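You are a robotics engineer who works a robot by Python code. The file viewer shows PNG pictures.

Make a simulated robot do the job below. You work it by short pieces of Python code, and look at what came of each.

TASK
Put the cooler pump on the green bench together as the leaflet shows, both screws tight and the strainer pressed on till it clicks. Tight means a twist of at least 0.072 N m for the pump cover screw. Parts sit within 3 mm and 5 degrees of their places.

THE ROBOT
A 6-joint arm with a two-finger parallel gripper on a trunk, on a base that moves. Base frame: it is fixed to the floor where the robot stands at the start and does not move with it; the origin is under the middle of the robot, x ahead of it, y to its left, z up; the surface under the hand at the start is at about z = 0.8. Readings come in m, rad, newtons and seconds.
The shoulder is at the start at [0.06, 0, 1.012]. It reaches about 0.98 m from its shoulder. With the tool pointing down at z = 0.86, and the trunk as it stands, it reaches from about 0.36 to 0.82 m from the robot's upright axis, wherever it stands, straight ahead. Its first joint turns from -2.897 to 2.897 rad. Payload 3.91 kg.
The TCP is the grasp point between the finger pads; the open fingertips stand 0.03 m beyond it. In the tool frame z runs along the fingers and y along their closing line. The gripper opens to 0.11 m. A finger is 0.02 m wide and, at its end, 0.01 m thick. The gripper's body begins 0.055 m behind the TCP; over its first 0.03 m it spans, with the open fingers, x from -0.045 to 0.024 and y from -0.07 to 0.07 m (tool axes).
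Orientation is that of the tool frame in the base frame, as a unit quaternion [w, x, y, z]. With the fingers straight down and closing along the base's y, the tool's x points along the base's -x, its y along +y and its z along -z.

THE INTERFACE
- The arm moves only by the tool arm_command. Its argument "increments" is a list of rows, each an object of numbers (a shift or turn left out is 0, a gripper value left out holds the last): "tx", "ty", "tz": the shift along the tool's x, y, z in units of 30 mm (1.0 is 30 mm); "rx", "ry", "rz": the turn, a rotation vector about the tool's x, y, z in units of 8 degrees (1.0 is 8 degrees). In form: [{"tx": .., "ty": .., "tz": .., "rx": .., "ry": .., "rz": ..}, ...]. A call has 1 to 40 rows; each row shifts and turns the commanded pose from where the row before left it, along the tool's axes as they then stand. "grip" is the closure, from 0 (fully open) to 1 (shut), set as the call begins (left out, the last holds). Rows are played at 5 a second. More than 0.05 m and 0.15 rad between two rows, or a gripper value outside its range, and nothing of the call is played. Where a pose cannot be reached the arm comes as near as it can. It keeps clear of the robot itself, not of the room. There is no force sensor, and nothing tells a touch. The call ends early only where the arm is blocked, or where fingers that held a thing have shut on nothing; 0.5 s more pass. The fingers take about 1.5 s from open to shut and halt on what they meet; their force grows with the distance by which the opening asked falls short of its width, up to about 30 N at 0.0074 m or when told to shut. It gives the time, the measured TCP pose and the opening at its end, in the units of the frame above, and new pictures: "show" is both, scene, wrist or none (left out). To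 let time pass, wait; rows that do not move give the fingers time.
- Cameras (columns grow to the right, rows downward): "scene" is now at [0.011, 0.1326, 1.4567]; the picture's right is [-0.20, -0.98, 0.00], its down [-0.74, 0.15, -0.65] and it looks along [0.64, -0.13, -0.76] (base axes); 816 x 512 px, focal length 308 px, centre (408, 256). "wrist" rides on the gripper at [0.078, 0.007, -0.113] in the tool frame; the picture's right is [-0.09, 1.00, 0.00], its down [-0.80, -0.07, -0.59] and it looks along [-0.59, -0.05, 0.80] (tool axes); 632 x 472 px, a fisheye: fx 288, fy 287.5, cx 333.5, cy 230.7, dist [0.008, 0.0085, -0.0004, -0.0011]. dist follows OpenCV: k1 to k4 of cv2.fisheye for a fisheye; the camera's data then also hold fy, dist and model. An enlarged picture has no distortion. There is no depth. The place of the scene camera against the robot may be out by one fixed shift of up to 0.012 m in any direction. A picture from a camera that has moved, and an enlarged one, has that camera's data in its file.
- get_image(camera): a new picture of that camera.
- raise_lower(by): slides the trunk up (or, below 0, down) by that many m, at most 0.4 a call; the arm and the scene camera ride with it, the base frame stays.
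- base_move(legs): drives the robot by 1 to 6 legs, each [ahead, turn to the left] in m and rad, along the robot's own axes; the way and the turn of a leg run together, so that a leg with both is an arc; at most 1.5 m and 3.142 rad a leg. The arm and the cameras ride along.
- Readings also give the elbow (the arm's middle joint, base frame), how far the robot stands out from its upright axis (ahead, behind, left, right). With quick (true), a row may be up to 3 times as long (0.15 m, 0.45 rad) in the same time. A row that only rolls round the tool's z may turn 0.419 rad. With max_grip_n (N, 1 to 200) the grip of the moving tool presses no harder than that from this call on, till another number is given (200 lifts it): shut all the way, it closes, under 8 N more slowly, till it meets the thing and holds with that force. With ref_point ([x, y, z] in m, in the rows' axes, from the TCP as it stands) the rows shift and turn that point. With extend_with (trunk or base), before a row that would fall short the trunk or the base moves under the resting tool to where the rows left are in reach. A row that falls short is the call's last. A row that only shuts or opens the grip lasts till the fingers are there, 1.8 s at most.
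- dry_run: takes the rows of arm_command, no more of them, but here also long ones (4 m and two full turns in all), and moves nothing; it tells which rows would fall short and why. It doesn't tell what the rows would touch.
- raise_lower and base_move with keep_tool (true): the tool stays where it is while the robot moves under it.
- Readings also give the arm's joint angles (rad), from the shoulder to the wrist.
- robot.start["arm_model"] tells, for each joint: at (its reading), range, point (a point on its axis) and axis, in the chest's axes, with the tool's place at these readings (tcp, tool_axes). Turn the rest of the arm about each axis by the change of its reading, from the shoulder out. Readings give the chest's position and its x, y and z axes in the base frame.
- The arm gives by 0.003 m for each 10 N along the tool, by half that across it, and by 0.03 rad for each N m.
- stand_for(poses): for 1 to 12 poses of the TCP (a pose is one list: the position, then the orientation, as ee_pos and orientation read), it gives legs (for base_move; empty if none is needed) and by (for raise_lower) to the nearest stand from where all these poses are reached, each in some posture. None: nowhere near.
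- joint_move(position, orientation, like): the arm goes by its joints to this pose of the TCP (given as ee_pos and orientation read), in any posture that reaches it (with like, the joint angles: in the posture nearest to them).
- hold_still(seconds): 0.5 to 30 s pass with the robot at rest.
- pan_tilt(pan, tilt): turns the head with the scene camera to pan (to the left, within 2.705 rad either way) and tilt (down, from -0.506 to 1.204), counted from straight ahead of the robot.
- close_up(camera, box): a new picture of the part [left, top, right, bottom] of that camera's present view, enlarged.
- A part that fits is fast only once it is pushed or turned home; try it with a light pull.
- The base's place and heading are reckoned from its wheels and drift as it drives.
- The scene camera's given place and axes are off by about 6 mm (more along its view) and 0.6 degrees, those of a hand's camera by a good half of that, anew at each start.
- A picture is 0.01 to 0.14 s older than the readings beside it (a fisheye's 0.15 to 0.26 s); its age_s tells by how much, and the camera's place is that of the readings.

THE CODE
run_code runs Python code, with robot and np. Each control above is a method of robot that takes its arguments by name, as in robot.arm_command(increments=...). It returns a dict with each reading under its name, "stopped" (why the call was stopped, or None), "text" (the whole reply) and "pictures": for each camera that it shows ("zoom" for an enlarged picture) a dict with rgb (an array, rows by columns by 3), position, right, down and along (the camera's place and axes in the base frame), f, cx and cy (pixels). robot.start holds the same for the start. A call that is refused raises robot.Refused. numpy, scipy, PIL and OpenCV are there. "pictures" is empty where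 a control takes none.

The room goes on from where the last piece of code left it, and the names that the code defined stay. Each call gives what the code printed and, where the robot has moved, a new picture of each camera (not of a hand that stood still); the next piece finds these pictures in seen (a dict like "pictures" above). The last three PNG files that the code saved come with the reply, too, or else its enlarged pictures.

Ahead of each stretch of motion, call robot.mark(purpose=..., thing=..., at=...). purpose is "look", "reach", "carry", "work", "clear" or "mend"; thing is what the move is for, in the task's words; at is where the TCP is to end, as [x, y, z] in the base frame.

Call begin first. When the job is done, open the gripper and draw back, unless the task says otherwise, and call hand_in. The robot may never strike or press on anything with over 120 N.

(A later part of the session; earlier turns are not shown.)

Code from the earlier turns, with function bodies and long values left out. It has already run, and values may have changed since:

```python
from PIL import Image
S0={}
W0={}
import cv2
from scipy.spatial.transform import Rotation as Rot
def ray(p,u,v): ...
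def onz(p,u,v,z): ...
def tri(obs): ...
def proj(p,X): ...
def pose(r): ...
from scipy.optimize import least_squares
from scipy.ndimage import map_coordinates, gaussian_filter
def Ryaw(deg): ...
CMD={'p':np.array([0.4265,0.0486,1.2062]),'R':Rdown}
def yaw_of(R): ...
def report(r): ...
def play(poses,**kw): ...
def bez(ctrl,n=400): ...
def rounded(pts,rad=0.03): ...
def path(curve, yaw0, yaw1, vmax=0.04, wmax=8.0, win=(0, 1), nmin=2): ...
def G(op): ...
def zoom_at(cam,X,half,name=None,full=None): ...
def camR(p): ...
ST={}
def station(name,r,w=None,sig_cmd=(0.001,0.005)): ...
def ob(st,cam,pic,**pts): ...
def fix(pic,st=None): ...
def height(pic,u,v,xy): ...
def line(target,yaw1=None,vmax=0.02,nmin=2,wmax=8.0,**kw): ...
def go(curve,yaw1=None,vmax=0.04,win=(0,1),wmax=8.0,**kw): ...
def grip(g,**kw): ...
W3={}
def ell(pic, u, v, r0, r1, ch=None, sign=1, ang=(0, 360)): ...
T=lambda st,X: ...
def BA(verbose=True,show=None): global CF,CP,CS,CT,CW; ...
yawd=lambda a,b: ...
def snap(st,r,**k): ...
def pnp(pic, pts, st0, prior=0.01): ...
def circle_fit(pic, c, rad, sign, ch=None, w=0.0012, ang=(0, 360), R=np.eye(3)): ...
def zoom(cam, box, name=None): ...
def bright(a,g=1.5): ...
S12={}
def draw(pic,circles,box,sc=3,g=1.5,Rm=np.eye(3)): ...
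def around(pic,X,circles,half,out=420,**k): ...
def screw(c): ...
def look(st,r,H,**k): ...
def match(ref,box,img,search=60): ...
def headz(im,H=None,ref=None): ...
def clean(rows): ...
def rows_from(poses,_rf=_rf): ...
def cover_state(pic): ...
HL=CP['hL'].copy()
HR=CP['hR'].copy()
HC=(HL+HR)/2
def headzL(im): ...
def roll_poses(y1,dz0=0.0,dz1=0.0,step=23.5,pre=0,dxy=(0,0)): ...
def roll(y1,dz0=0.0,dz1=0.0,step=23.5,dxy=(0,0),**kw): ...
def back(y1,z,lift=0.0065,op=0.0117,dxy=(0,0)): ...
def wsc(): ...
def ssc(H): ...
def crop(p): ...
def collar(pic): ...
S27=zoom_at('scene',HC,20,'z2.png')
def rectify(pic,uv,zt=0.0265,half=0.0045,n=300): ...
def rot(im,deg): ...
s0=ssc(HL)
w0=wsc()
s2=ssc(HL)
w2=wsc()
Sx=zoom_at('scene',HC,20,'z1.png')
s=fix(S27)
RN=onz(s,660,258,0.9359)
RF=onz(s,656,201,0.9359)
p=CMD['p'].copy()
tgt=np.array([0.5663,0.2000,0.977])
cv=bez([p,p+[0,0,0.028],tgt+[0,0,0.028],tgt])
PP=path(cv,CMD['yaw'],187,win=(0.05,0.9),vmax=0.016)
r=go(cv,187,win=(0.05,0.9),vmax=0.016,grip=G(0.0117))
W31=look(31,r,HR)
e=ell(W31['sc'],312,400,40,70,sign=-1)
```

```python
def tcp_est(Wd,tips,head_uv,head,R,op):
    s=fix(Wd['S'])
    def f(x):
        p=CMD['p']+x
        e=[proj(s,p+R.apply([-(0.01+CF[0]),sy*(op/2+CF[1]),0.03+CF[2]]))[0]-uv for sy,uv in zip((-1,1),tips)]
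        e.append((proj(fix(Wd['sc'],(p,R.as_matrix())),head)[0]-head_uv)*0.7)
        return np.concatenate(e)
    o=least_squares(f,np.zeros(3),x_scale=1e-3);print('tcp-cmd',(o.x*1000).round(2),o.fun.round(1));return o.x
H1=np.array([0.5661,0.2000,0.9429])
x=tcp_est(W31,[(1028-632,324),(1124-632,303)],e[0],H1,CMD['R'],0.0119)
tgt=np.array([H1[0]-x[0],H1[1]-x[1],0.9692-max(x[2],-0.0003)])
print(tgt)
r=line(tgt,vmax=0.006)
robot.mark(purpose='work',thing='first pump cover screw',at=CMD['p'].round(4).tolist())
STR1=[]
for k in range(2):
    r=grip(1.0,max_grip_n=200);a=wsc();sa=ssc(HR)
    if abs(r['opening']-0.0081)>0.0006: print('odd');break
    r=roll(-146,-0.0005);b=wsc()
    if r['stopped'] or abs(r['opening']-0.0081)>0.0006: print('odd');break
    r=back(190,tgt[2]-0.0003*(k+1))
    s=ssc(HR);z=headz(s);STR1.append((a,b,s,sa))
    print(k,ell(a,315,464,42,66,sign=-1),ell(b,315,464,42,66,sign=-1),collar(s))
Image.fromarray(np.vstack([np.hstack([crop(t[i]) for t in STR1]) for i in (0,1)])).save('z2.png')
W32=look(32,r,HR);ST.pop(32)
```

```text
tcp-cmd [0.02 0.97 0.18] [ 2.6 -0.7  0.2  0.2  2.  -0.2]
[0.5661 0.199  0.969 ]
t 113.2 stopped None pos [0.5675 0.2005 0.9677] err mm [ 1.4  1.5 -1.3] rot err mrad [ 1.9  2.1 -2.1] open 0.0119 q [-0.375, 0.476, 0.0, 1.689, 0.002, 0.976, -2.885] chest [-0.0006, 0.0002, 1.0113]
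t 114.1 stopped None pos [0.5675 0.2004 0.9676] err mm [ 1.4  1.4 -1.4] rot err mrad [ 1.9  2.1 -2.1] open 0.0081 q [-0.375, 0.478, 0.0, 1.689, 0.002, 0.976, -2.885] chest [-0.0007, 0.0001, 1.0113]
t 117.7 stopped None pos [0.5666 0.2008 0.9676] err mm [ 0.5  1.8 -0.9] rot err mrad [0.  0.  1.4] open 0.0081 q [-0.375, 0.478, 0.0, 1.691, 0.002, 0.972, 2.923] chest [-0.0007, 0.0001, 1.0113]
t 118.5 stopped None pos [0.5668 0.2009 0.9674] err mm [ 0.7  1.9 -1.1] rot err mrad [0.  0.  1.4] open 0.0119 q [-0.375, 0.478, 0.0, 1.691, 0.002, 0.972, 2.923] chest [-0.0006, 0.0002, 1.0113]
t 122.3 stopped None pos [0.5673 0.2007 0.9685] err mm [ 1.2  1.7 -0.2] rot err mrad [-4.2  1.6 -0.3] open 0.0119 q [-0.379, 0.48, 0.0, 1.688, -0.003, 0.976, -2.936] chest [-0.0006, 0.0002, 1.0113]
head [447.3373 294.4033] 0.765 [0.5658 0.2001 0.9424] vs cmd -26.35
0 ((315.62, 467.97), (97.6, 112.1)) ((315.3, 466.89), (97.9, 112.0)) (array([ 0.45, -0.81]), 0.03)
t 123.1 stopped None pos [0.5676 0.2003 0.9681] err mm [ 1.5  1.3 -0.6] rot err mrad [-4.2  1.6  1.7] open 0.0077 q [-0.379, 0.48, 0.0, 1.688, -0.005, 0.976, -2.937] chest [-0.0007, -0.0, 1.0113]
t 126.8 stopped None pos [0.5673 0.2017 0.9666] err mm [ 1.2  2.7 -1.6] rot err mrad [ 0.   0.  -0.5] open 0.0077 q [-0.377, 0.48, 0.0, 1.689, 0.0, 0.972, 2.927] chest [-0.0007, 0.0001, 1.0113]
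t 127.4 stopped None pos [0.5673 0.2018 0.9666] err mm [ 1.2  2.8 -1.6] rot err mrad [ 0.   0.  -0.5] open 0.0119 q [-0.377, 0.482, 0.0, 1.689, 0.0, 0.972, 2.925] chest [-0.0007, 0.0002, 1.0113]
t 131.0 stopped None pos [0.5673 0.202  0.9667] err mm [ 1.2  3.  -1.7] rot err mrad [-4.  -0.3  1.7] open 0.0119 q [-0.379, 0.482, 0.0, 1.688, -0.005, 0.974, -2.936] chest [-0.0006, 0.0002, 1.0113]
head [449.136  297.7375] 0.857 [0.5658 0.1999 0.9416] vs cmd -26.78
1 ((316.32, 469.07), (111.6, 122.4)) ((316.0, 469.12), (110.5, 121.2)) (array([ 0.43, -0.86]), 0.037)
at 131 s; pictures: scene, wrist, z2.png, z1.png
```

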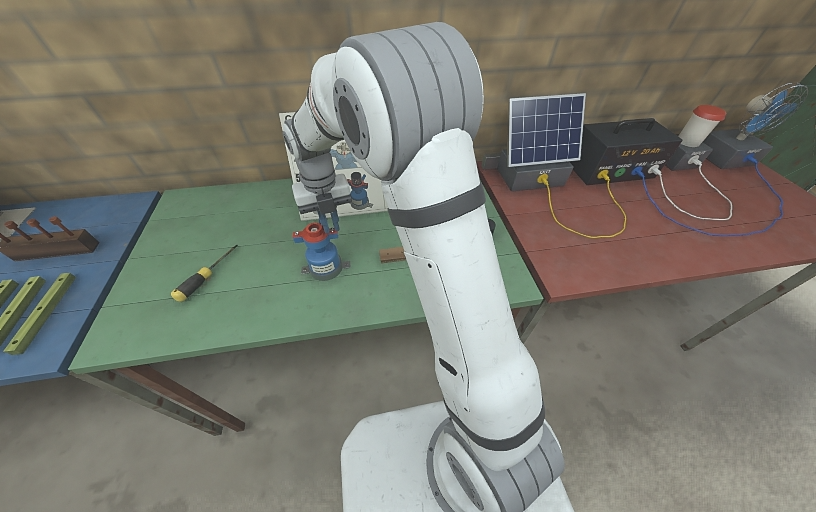

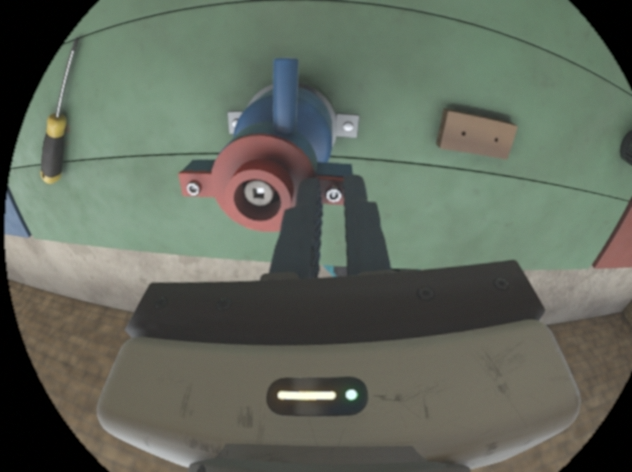

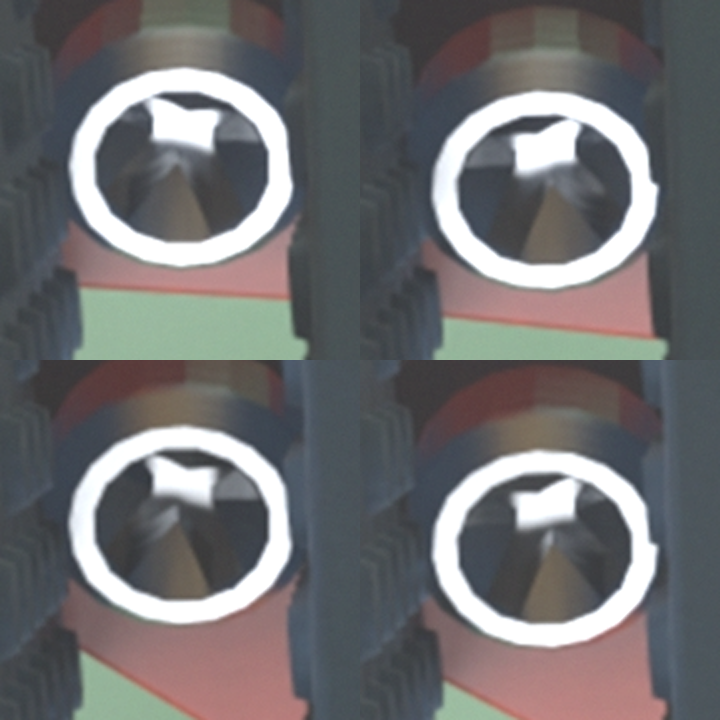

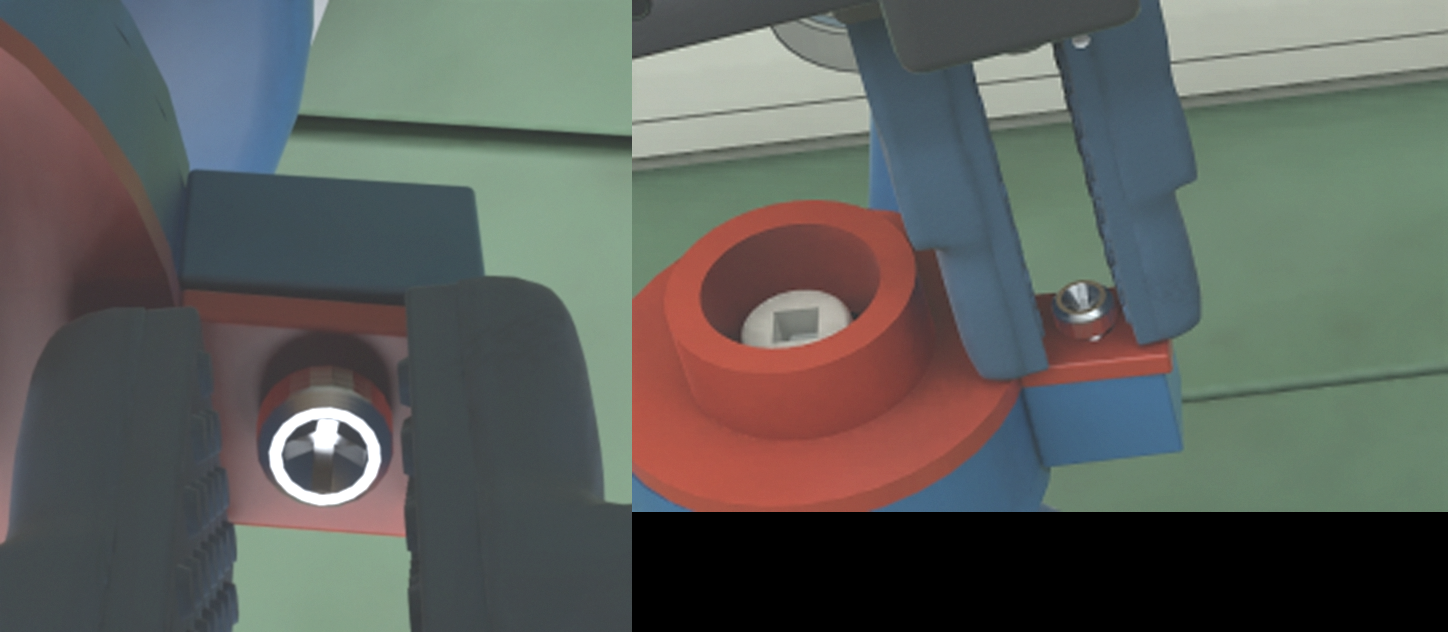

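```python
r=grip(1.0);a=wsc()
r=roll(-146,-0.0005);b=wsc()
r=back(190,0.9683)
s=ssc(HR);z=headz(s)
r=grip(1.0);c=wsc()
r=roll(125,0.0,step=17);d_=wsc()
Image.fromarray(np.hstack([crop(a),crop(b),crop(c),crop(d_)])).save('z2.png')
W33=look(33,r,HR);ST.pop(33);K33=(a,b,c,d_)
```

```text
t 131.8 stopped None pos [0.5674 0.2014 0.9668] err mm [ 1.3  2.4 -1.6] rot err mrad [-6.  -0.5  1.7] open 0.0079 q [-0.379, 0.482, 0.0, 1.688, -0.005, 0.974, -2.937] chest [-0.0006, -0.0, 1.0113]
t 135.4 stopped None pos [0.5674 0.2017 0.9666] err mm [ 1.3  2.7 -1.3] rot err mrad [ 4.4 -0.7 -4.9] open 0.0079 q [-0.375, 0.48, 0.0, 1.691, 0.003, 0.969, 2.927] chest [-0.0007, 0.0004, 1.0113]
t 136.3 stopped None pos [0.567  0.2003 0.9666] err mm [ 0.9  1.3 -1.3] rot err mrad [ 0.6 -1.9  1.4] open 0.0123 q [-0.374, 0.478, 0.0, 1.693, 0.003, 0.969, 2.918] chest [-0.0007, 0.0001, 1.0113]
t 140.0 stopped None pos [0.5673 0.2005 0.9669] err mm [ 1.2  1.5 -1.4] rot err mrad [-4.2  1.6  1.7] open 0.0123 q [-0.377, 0.48, 0.0, 1.689, -0.003, 0.974, -2.937] chest [-0.0007, 0.0001, 1.0113]
head [449.6676 301.3031] 0.828 [0.5658 0.2    0.9409] vs cmd -27.39
t 140.8 stopped None pos [0.5675 0.2004 0.9669] err mm [ 1.4  1.4 -1.4] rot err mrad [-4.2  1.6 -0.3] open 0.0081 q [-0.377, 0.482, 0.0, 1.688, -0.003, 0.976, -2.937] chest [-0.0007, -0.0, 1.0113]
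t 142.2 stopped None pos [0.566  0.2005 0.9666] err mm [-0.1  1.5 -1.7] rot err mrad [ 0.1  4.5 -0.5] open 0.0081 q [-0.375, 0.48, 0.0, 1.689, 0.0, 0.976, -1.805] chest [-0.0006, -0.0, 1.0113]
at 142 s; pictures: scene, wrist, z2.png, z1.png
```

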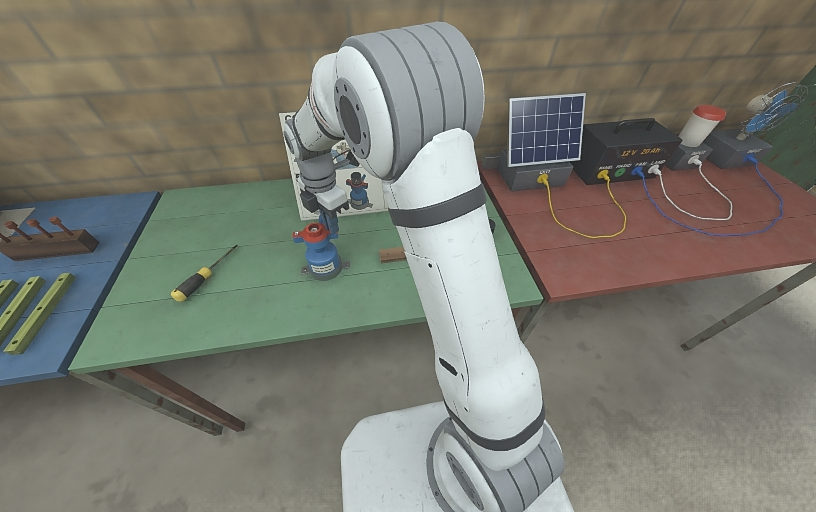

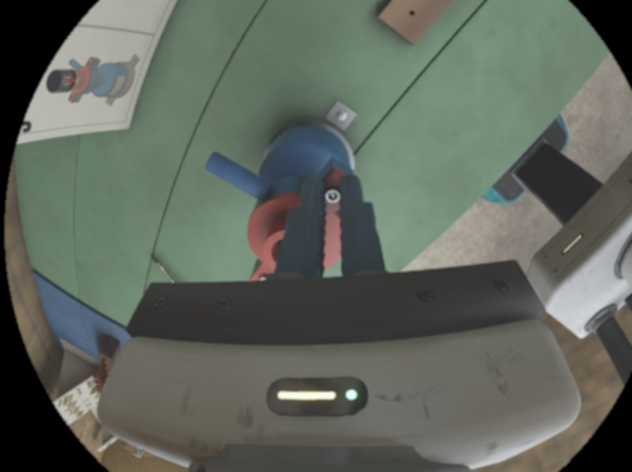

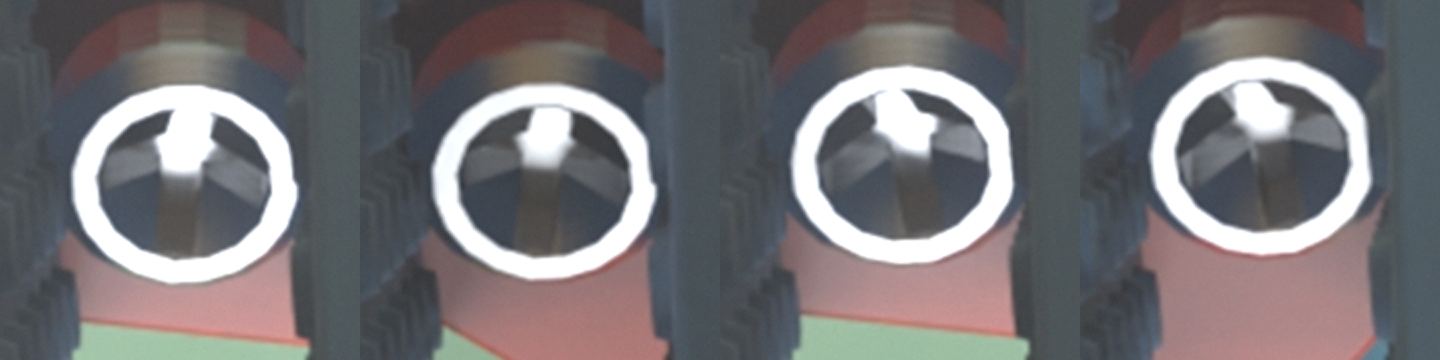

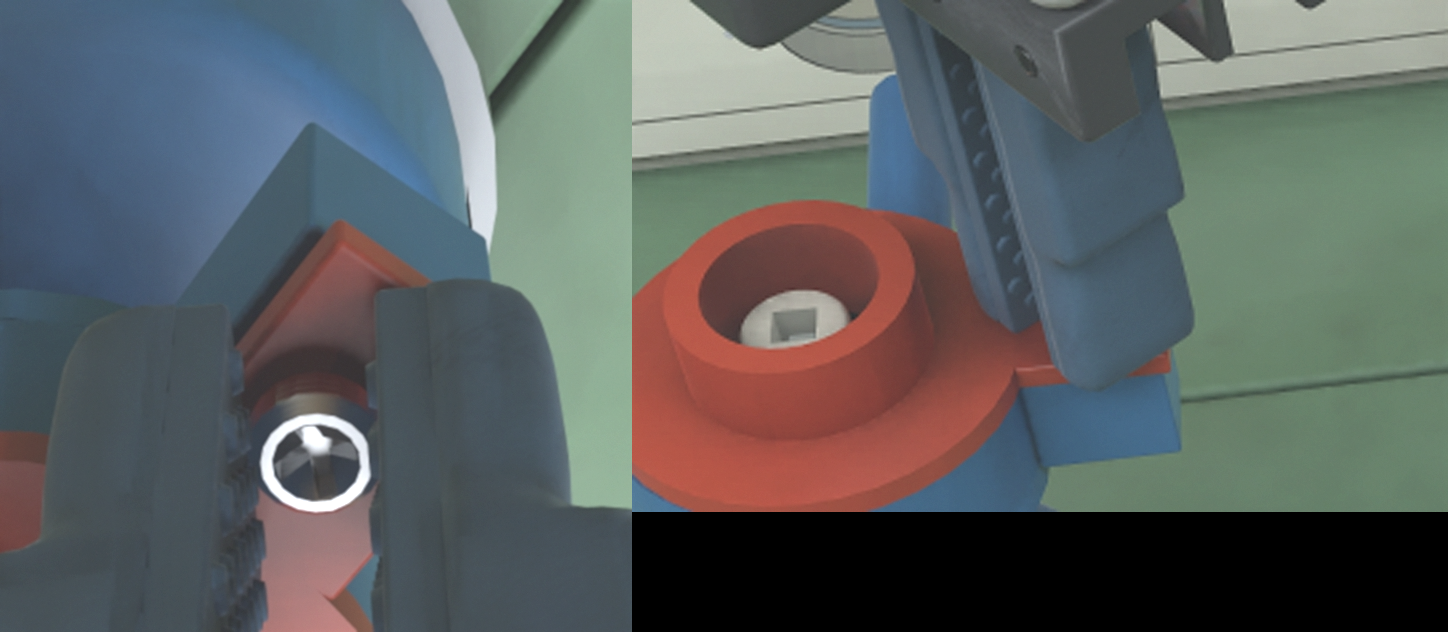

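```python
r=roll(45,0.0,step=17);e_=wsc()
Image.fromarray(np.hstack([crop(c),crop(d_),crop(e_)])).save('z2.png')
W34=look(34,r,HR);ST.pop(34)
```

```text
t 144.1 stopped None pos [0.5652 0.2003 0.9666] err mm [-0.9  1.3 -1.7] rot err mrad [-5.5 -2.3 -1.4] open 0.0078 q [-0.38, 0.48, 0.0, 1.689, -0.007, 0.972, -0.4] chest [-0.0005, 0.0001, 1.0113]
at 144 s; pictures: scene, wrist, z2.png, z1.png
```

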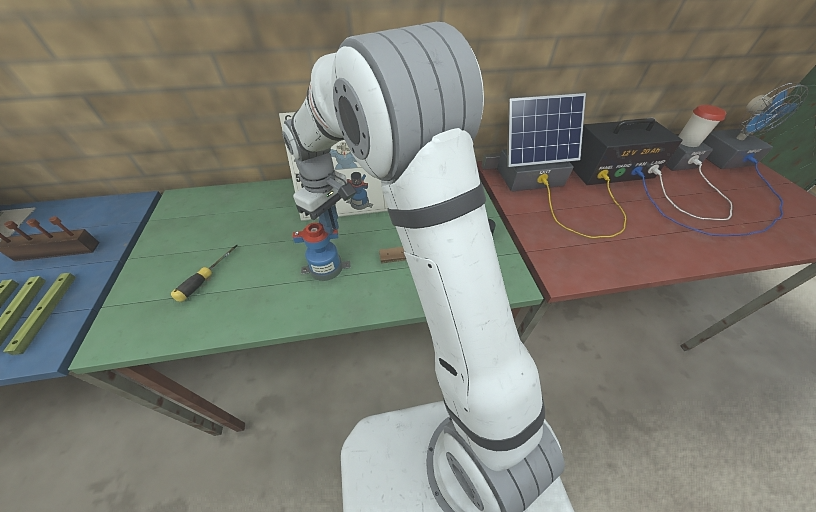

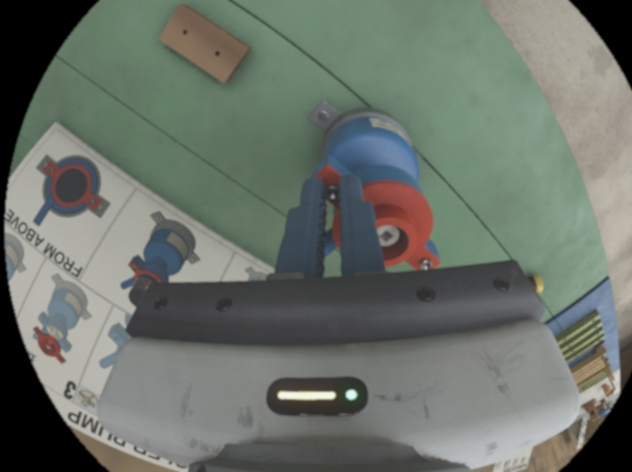

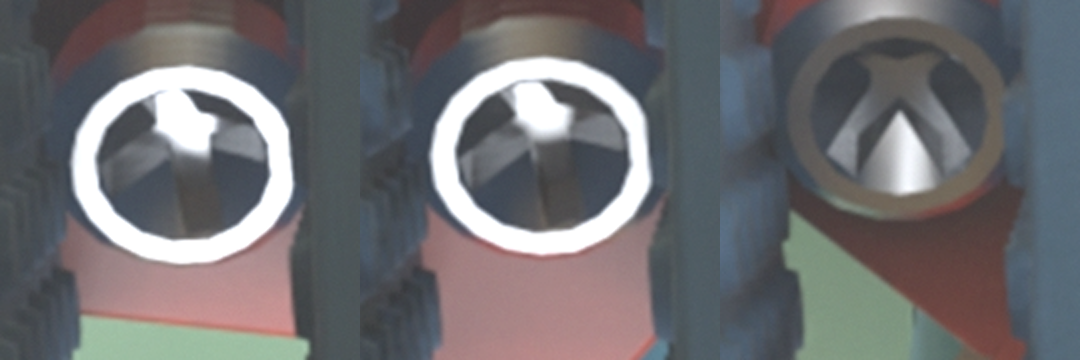

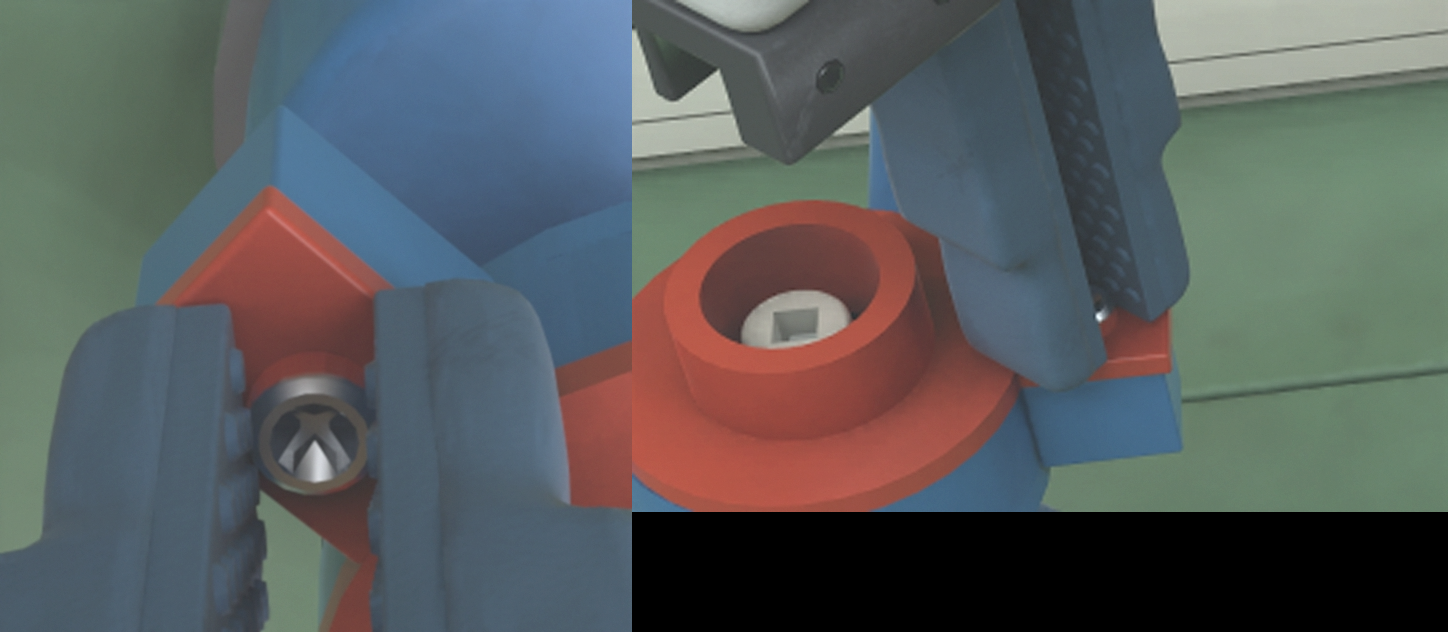

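```python
SD=zoom_at('scene',[0.60,0.55,0.815],32)
SDt=zoom_at('scene',[0.68,0.49,0.81],12,'z3.png')
views=[fix(S0['drv']),fix(W0['drv'],0),fix(W3['drv'],3)]
def green(pic):
    im=gaussian_filter(pic['rgb'].astype(float),(0.8,0.8,0));return (im[...,1]-np.maximum(im[...,0],im[...,2]))/(im[...,1]+5)
def edges_across(pic,A,B,ts,half,thr=0.09):
    g=green(pic);out=[]
    for t in ts:
        c=proj(pic,A+(B-A)*t)[0];d=proj(pic,A+(B-A)*(t+0.01))[0]-c;d/=np.linalg.norm(d);n=np.array([-d[1],d[0]])
        s=np.arange(-half,half,0.2);pr=map_coordinates(g,[c[1]+s*n[1],c[0]+s*n[0]],order=1,mode='nearest');m=pr<thr
        if not m.any(): out.append(None);continue
        from scipy.ndimage import label
        lb,k=label(m);j=np.argmax(np.bincount(lb)[1:])+1;idx=np.where(lb==j)[0]
        out.append((c+s[idx[0]]*n,c+s[idx[-1]]*n))
    return out
tipX=tri([(views[0],630,68),(views[1],61,493),(views[2],24,546)]);neck=tri([(views[0],437,231),(views[1],236,360),(views[2],207,389)]);print(tipX,neck)
A=neck[0];B=tipX[0]
ES=[edges_across(v,A,B,np.linspace(0.1,0.8,15),22) for v in views]
EH=[edges_across(v,A,B,np.linspace(-0.8,-0.08,19),100) for v in views]
def sd(v,uv,A,B):
    o,d=ray(v,*uv);u=(B-A)/np.linalg.norm(B-A);n=np.cross(d,u);nn=np.linalg.norm(n);n/=nn
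    M=np.stack([u,-d,n],1);t=np.linalg.solve(M,o-A);return t[2],t[0]
def f(x,E):
    A2=A+x[:3];B2=B+x[3:];u=(B-A)/np.linalg.norm(B-A)
    return np.array([(sd(v,e[0],A2,B2)[0]+sd(v,e[1],A2,B2)[0])/2*1e4 for EE in E for v,es in zip(views,EE) for e in es if e]+[x[:3]@u*1e4,x[3:]@u*1e4])
for E in ([ES],[ES,EH]):
    o=least_squares(f,np.zeros(6),args=(E,),loss='soft_l1',x_scale=1e-3);A2=A+o.x[:3];B2=B+o.x[3:];u=(B2-A2)/np.linalg.norm(B2-A2);print(A2,B2,u,np.abs(o.fun).mean()/10)
for v,es,eh in zip(views,ES,EH):
    print([(round((sd(v,e[0],B2,B2+u)[1]+sd(v,e[1],B2,B2+u)[1])*500),round(abs(sd(v,e[0],A2,B2)[0])*1000,1),round(abs(sd(v,e[1],A2,B2)[0])*1000,1)) for e in eh+es[::5] if e].__repr__().replace('np.float64',''))
DT,DU=B2,u
ims=[]
for v in views[1:]:
    im=v['rgb'].copy()
    for s_ in np.arange(0,0.23,0.01):
        uu,vv=proj(v,DT-DU*s_)[0];cv2.circle(im,(int(uu),int(vv)),2 if round(s_*100)%5 else 4,(255,0,0),-1)
    ims.append(im)
Image.fromarray(np.hstack(ims)).save('z1.png')
```

```text
(array([0.6918, 0.485 , 0.8057]), array([0.    , 0.0002, 0.0002])) (array([0.6068, 0.5389, 0.8159]), array([0.0001, 0.0004, 0.0002]))
[0.6063 0.5378 0.8169] [0.6888 0.4788 0.8139] [ 0.8132 -0.5813 -0.0296] 0.06898536381117924
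[0.6047 0.5349 0.8187] [0.6896 0.4801 0.8134] [ 0.8392 -0.5413 -0.0522] 0.6511984846383119
[(-183, (17.9), (16.5)), (-179, (17.6), (16.6)), (-176, (17.4), (18.4)), (-171, (17.5), (16.6)), (-168, (17.0), (17.2)), (-163, (17.3), (16.9)), (-159, (17.1), (16.4)), (-155, (16.7), (16.3)), (-151, (16.4), (16.2)), (-148, (15.7), (16.4)), (-144, (14.9), (16.3)), (-140, (14.2), (16.3)), (-136, (13.4), (14.1)), (-132, (13.3), (14.6)), (-128, (13.1), (16.8)), (-124, (13.4), (19.4)), (-119, (13.9), (12.3)), (-115, (13.8), (12.8)), (-111, (12.6), (13.2)), (-93, (3.0), (1.3)), (-68, (2.6), (1.8)), (-44, (2.2), (2.2))]
[(-183, (17.3), (15.4)), (-179, (17.6), (16.9)), (-175, (17.2), (16.6)), (-171, (17.1), (17.7)), (-167, (17.2), (19.2)), (-163, (16.7), (16.8)), (-158, (17.1), (17.0)), (-154, (16.6), (16.7)), (-150, (16.4), (16.3)), (-146, (16.0), (16.7)), (-142, (15.3), (16.3)), (-139, (14.5), (20.2)), (-134, (13.7), (15.5)), (-130, (13.3), (15.4)), (-126, (13.4), (14.8)), (-122, (13.4), (16.8)), (-119, (13.9), (20.4)), (-115, (14.3), (20.0)), (-110, (13.7), (19.0)), (-91, (3.0), (1.6)), (-66, (2.5), (1.9)), (-41, (2.3), (2.4))]
[(-182, (17.2), (15.2)), (-178, (17.5), (16.3)), (-174, (17.2), (17.1)), (-170, (17.2), (16.6)), (-166, (17.1), (18.5)), (-162, (16.8), (16.8)), (-158, (16.9), (16.0)), (-154, (16.7), (16.3)), (-150, (16.3), (16.4)), (-146, (16.0), (15.9)), (-142, (15.4), (16.6)), (-139, (14.8), (20.3)), (-134, (13.8), (16.0)), (-130, (13.2), (16.3)), (-126, (13.5), (14.9)), (-122, (13.3), (15.2)), (-118, (13.6), (19.4)), (-114, (14.2), (20.1)), (-110, (13.7), (18.8)), (-91, (3.1), (1.6)), (-66, (2.7), (1.9)), (-41, (2.2), (2.3))]
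at 144 s; pictures: z3.png, z1.png
```

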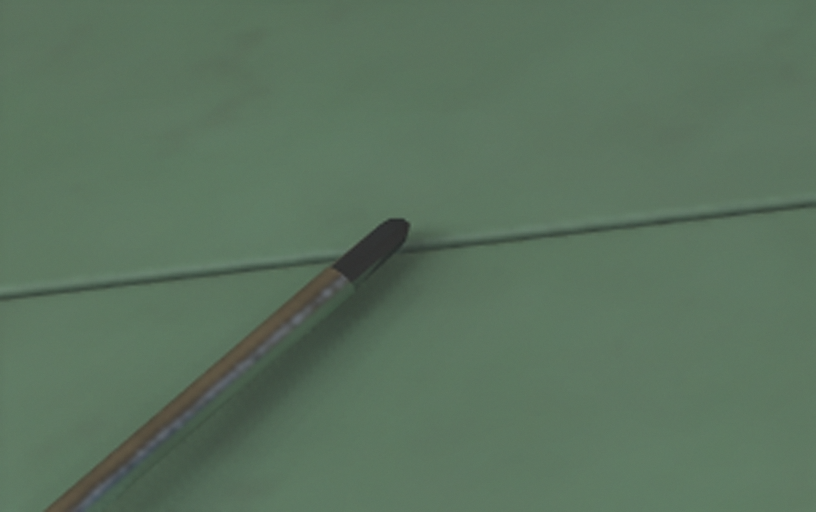

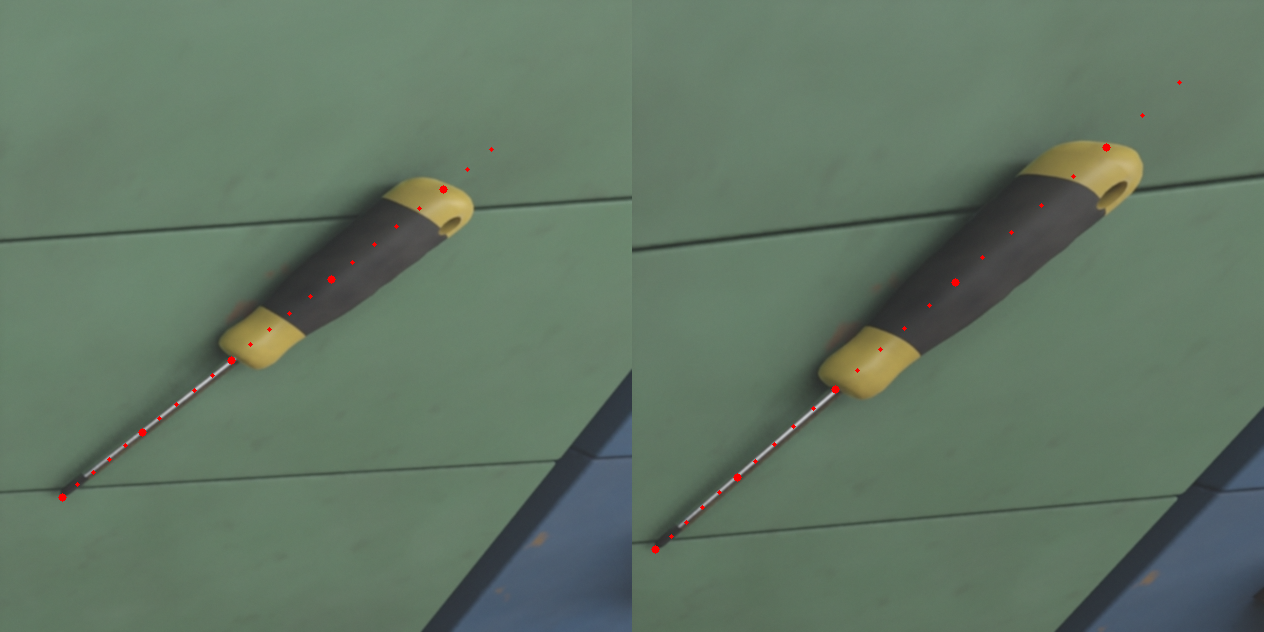

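```python
im=SDt['rgb'][195:315,310:430].astype(float);Image.fromarray(cv2.resize(np.clip((im-25)*3.5,0,255).astype(np.uint8),None,fx=5,fy=5,interpolation=cv2.INTER_CUBIC)).save('z3.png')
AM=robot.start['arm_model']
def fk(q):
    Rm=np.eye(3);t=np.zeros(3);pts=[]
    for i in range(7):
        ax=np.array(AM['axis'][i]);pt=np.array(AM['point'][i]);pts.append(Rm@pt+t)
        if not ax.any(): continue
        Ri=Rot.from_rotvec(ax/np.linalg.norm(ax)*(q[i]-AM['at'][i])).as_matrix()
        t=Rm@(pt-Ri@pt)+t;Rm=Rm@Ri
    ch=np.array([0,0,1.012])
    return Rm@np.array(AM['tcp'])+t+ch,Rot.from_matrix(Rm@np.array(AM['tool_axes']).T),np.array(pts)+ch
def ik(p,R,q0):
    def f(x):
        P,Q,_=fk(np.insert(x,2,0));return np.r_[(P-p),0.3*(Q*R.inv()).as_rotvec()]
    o=least_squares(f,np.delete(np.array(q0,float),2));return np.insert(o.x,2,0),np.linalg.norm(o.fun)
print(fk(r['joint angles'])[0],r['ee_pos'])
def Rlean(az,a):
    # tool z tilted by a from straight down toward azimuth az; camera on that side
    u=np.array([np.cos(np.radians(az)),np.sin(np.radians(az)),0]);Z=np.array([0,0,1.]);a=np.radians(a)
    z=np.sin(a)*u-np.cos(a)*Z;x=np.cos(a)*u+np.sin(a)*Z
    return Rot.from_matrix(np.stack([x,np.cross(z,x),z],1))
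HP=np.array([0.550,0.5745,0.817])
for a in (40,50,55,60,65):
    R=Rlean(-32.4,a);p=HP-R.apply([0,0,0.02]);q,e=ik(p,R,[-1.1,1.2,0.7,-1,1.2,-1.0]);q2,e2=ik(p+[0,0,0.05],R,q)
    print(a,p,q,round(e,4),q2,round(e2,4),fk(q)[2][3],fk(q)[2][5])
for H in (HL,HR):
  q=[-0.3,0.3,1.2,0.5,1.4,-1.2]
  for az in (-60,-90,-120,-150,-180,-210,-240,-270):
    R=Rlean(az,-26.5);p=np.array([H[0],H[1],1.106])-R.apply([0,0,0.02]);q,e=ik(p,R,q);print(az,q,round(e,4))
```

```text
[0.5669 0.201  0.9673] [0.5652, 0.2003, 0.9666]
Traceback (most recent call last):
  File "code63", line 25, in <module>
    R=Rlean(-32.4,a);p=HP-R.apply([0,0,0.02]);q,e=ik(p,R,[-1.1,1.2,0.7,-1,1.2,-1.0]);q2,e2=ik(p+[0,0,0.05],R,q)
                                                  ~~^^^^^^^^^^^^^^^^^^^^^^^^^^^^^^^^
  File "code63", line 16, in ik
    o=least_squares(f,np.delete(np.array(q0,float),2));return np.insert(o.x,2,0),np.linalg.norm(o.fun)
  File "code63", line 15, in f
    P,Q,_=fk(np.insert(x,2,0));return np.r_[(P-p),0.3*(Q*R.inv()).as_rotvec()]
          ~~^^^^^^^^^^^^^^^^^^
  File "code63", line 9, in fk
    Ri=Rot.from_rotvec(ax/np.linalg.norm(ax)*(q[i]-AM['at'][i])).as_matrix()
                                              ~^^^
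IndexError: index 6 is out of bounds for axis 0 with size 6
at 144 s; pictures: z3.png
```

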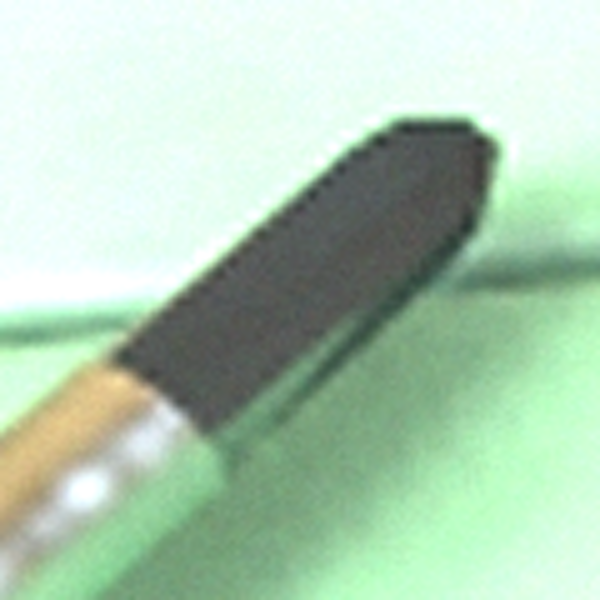

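```python
for a in (40,50,55,60,65):
    R=Rlean(-32.4,a);p=HP-R.apply([0,0,0.02]);q,e=ik(p,R,[-1.1,1.2,0,0.7,-1,1.2,-1.0]);q2,e2=ik(p+[0,0,0.05],R,q)
    print(a,p,q,round(e,4),q2,round(e2,4),fk(q)[2][3],fk(q)[2][5])
    print('   ',robot.dry_run(increments=rows_from([(CMD['p']+[0,0,0.06],CMD['R']),(p+[0,0,0.12],R),(p,R)]))['text'])
for H in (HL,HR):
  q=[-0.3,0.3,0,1.2,0.5,1.4,-1.2]
  for az in (-60,-90,-120,-150,-180,-210,-240,-270):
    R=Rlean(az,-26.5);p=np.array([H[0],H[1],1.106])-R.apply([0,0,0.02]);q,e=ik(p,R,q);print(az,q,round(e,4))
```

```text
40 [0.5391 0.5814 0.8323] [-1.0572  1.2633  0.      0.7037 -0.7283  1.3027 -1.2711] 0.0 [-1.0572  1.1972  0.      0.7022 -0.7173  1.3534 -1.3172] 0.0 [0.2529 0.3419 1.0972] [0.4278 0.652  0.9893]
    every row is in reach
50 [0.5371 0.5827 0.8299] [-1.0941  1.317   0.      0.6684 -0.8918  1.3728 -1.1941] 0.0 [-1.0941  1.2416  0.      0.6869 -0.8837  1.4087 -1.2389] 0.0 [0.242  0.3524 1.076 ] [0.4044 0.6668 0.9616]
    every row is in reach
55 [0.5362 0.5833 0.8285] [-1.11    1.3504  0.      0.6415 -0.9698  1.4138 -1.1655] 0.0 [-1.11    1.2692  0.      0.6725 -0.9639  1.4422 -1.2072] 0.0 [0.2372 0.3569 1.0628] [0.3943 0.6732 0.946 ]
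    every row is in reach
60 [0.5354 0.5838 0.827 ] [-1.1239  1.3884  0.      0.6074 -1.046   1.4577 -1.1444] 0.0 [-1.1239  1.3003  0.      0.6534 -1.0423  1.4789 -1.181 ] 0.0 [0.233  0.3608 1.0476] [0.3854 0.6789 0.9294]
    every row is in reach
65 [0.5347 0.5842 0.8255] [-1.1358  1.4316  0.      0.5644 -1.1211  1.5038 -1.1319] 0.0 [-1.1358  1.335   0.      0.629  -1.1194  1.5178 -1.1609] 0.0 [0.2291 0.3639 1.0303] [0.3777 0.6837 0.912 ]
    every row is in reach
-60 [-0.3366  0.489   0.      1.2917  0.4567  1.4653 -1.831 ] 0.0
-90 [-0.3439  0.3522  0.      1.502   0.4749  1.1651 -1.3905] 0.0
-120 [-0.4034  0.2484  0.      1.6498  0.3506  0.8948 -0.8164] 0.0
-150 [-0.5038  0.2073  0.      1.7052  0.0129  0.7666 -0.027 ] 0.0
-180 [-0.6057  0.2439  0.      1.6558 -0.3354  0.8812  0.773 ] 0.0
-210 [-0.6683  0.3447  0.      1.5128 -0.4721  1.1467  1.3592] 0.0
-240 [-0.6785  0.4805  0.      1.3052 -0.4603  1.4469  1.8047] 0.0
-270 [-0.6454  0.6224  0.      1.0708 -0.3692  1.7285  2.2094] 0.0
-60 [-0.2012  0.4247  0.      1.3926  0.4386  1.4894 -1.9663] 0.0
-90 [-0.1952  0.2926  0.      1.5881  0.4875  1.2075 -1.5396] 0.0
-120 [-0.2441  0.1804  0.      1.7407  0.4123  0.9296 -1.0036] 0.0
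-150 [-0.3443  0.1214  0.      1.8156  0.1169  0.7519 -0.2464] 0.0
-180 [-0.459   0.139   0.      1.7936 -0.2768  0.808   0.6102] 0.0
-210 [-0.5389  0.2256  0.      1.6806 -0.4666  1.0476  1.2605] 0.0
-240 [-0.5623  0.3506  0.      1.5042 -0.4763  1.3344  1.7343] 0.0
-270 [-0.5361  0.4819  0.      1.303  -0.3938  1.6034  2.1433] 0.0
at 144 s; pictures: scene, wrist
```

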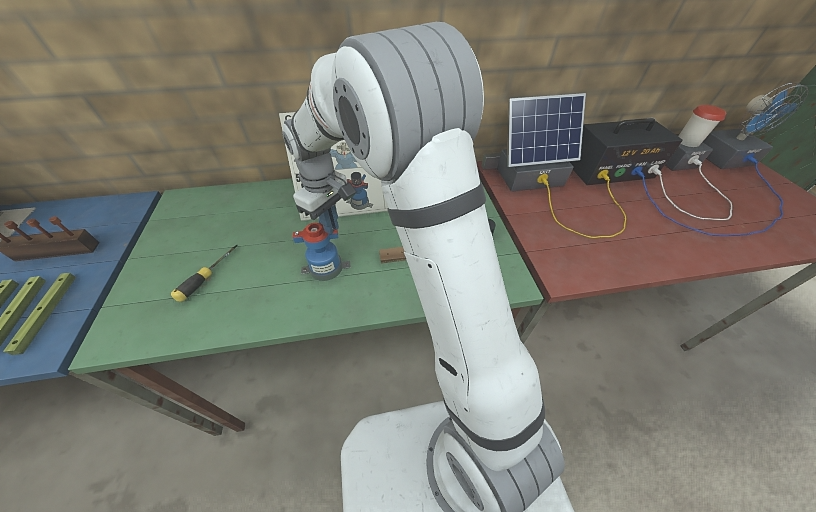

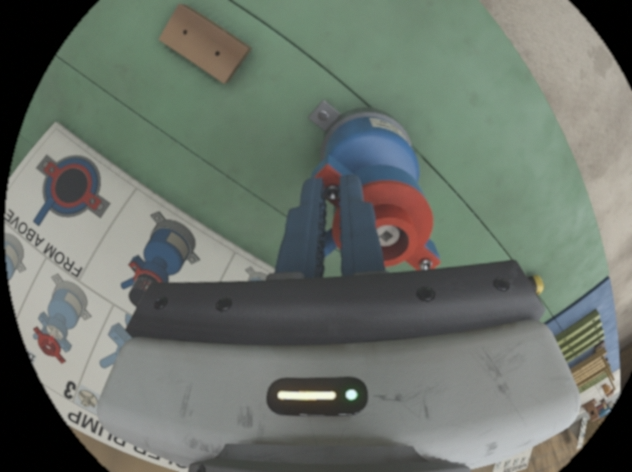

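```python
CMD['p']=CMD['p']+[0.0003,0.0012,-0.0005]
def gpath(curve,Rf,vmax=0.04,wmax=8.2,nmin=2):
    curve=np.array(curve,float)
    s=np.r_[0,np.cumsum(np.linalg.norm(np.diff(curve,axis=0),axis=1))];L=s[-1]
    U=np.linspace(0,1,401);P=np.stack([np.interp(U*L,s,curve[:,i]) for i in range(3)],1) if L>0 else np.repeat(curve[:1],401,0)
    Rs=[Rf(u) for u in U]
    c=np.maximum(np.linalg.norm(np.diff(P,axis=0),axis=1)/vmax,np.array([np.degrees((b*a.inv()).magnitude()) for a,b in zip(Rs,Rs[1:])])/wmax);C=np.r_[0,np.cumsum(c)]
    for n in range(nmin,200):
        t=np.linspace(0,1,2001);a=min(0.5,max(0.15,2.5/n));v=np.minimum(1,np.minimum(t,1-t)/a);u=np.cumsum(v);u=(u-u[0])/(u[-1]-u[0])
        K=np.interp(np.arange(n+1)/n,t,u)*C[-1]
        if np.diff(K).max()<=1: break
    uu=np.interp(K,C,U);uu[-1]=1
    return [(np.array([np.interp(x,U,P[:,i]) for i in range(3)]),Rf(x)) for x in uu[1:]]
def sm(u,a,b):
    x=np.clip((u-a)/(b-a),0,1);return x
p=CMD['p'].copy();R=CMD['R']
robot.mark(purpose='clear',thing='first pump cover screw',at=(p+[0,0,0.022]).round(4).tolist())
r=grip(G(0.0117))
r=play([(p+[0,0,dz],R) for dz in (0.006,0.017,0.023)])
RG=Rlean(-32.4,58);PG=HP-RG.apply([0,0,0.02]);tgt=PG+[0,0,0.05]
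robot.mark(purpose='reach',thing='screwdriver',at=PG.round(4).tolist())
W35=look(35,r,HR);ST.pop(35);W35['L']=zoom_at('wrist',HL+[0,0,0.008],28,full=W35['full']);R35=CMD['R'];P35=CMD['p'].copy()
p=CMD['p'].copy()
PP=gpath(bez([p,p+[0,0.06,0.06],tgt+[0,0,0.17],tgt]),lambda u:Rlean(-135+102.6*sm(u,0.02,0.8),58*sm(u,0.2,0.9)))
print(np.array([a for a,b in PP]))
d=robot.dry_run(increments=rows_from(PP))['text'];print(d)
if 'every row' in d:
    r=play(PP,grip=G(0.06))
    W36=snap(36,r);S36={}
    W36['h']=zoom('wrist',[223,30,443,250],'z2.png')
    S36['h']=zoom_at('scene',[0.59,0.55,0.83],40,'z3.png')
```

```text
t 145.2 stopped None pos [0.5678 0.2    0.9686] err mm [ 1.4 -0.2  0.8] rot err mrad [ 4.1 -4.8 -1.4] open 0.0118 q [-0.377, 0.476, 0.0, 1.693, 0.002, 0.967, -0.408] chest [-0.0006, 0.0002, 1.0113]
t 146.2 stopped None pos [0.5673 0.2023 0.9897] err mm [ 0.9  2.1 -1.1] rot err mrad [ 4.1 -4.8 -1.4] open 0.0118 q [-0.377, 0.452, 0.0, 1.667, 0.002, 1.019, -0.408] chest [-0.0006, 0.0002, 1.0113]
[[0.5663 0.2052 0.9952]
 [0.5659 0.218  1.0032]
 [0.5647 0.2401 1.0123]
 [0.5629 0.2678 1.0194]
 [0.5609 0.2945 1.0235]
 [0.559  0.3186 1.0255]
 [0.5571 0.3428 1.0262]
 [0.5551 0.367  1.0256]
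 [0.553  0.3911 1.0236]
 [0.551  0.415  1.0203]
 [0.5489 0.4387 1.0156]
 [0.5468 0.4621 1.0094]
 [0.5448 0.4849 1.0013]
 [0.5428 0.5068 0.9912]
 [0.5409 0.5275 0.9787]
 [0.5392 0.5463 0.9635]
 [0.537  0.5693 0.9343]
 [0.5359 0.5809 0.9037]
 [0.5357 0.5834 0.8841]
 [0.5357 0.5836 0.8776]]
every row is in reach
t 150.7 stopped None pos [0.5364 0.5846 0.8766] err mm [ 0.7  1.  -1. ] rot err mrad [-0.1  2.2  6.6] open 0.06 q [-1.119, 1.286, 0.0, 0.663, -1.011, 1.461, -1.196] chest [-0.0008, 0.0001, 1.0113]
at 151 s; pictures: scene, wrist, z1.png, z2.png, z3.png
```

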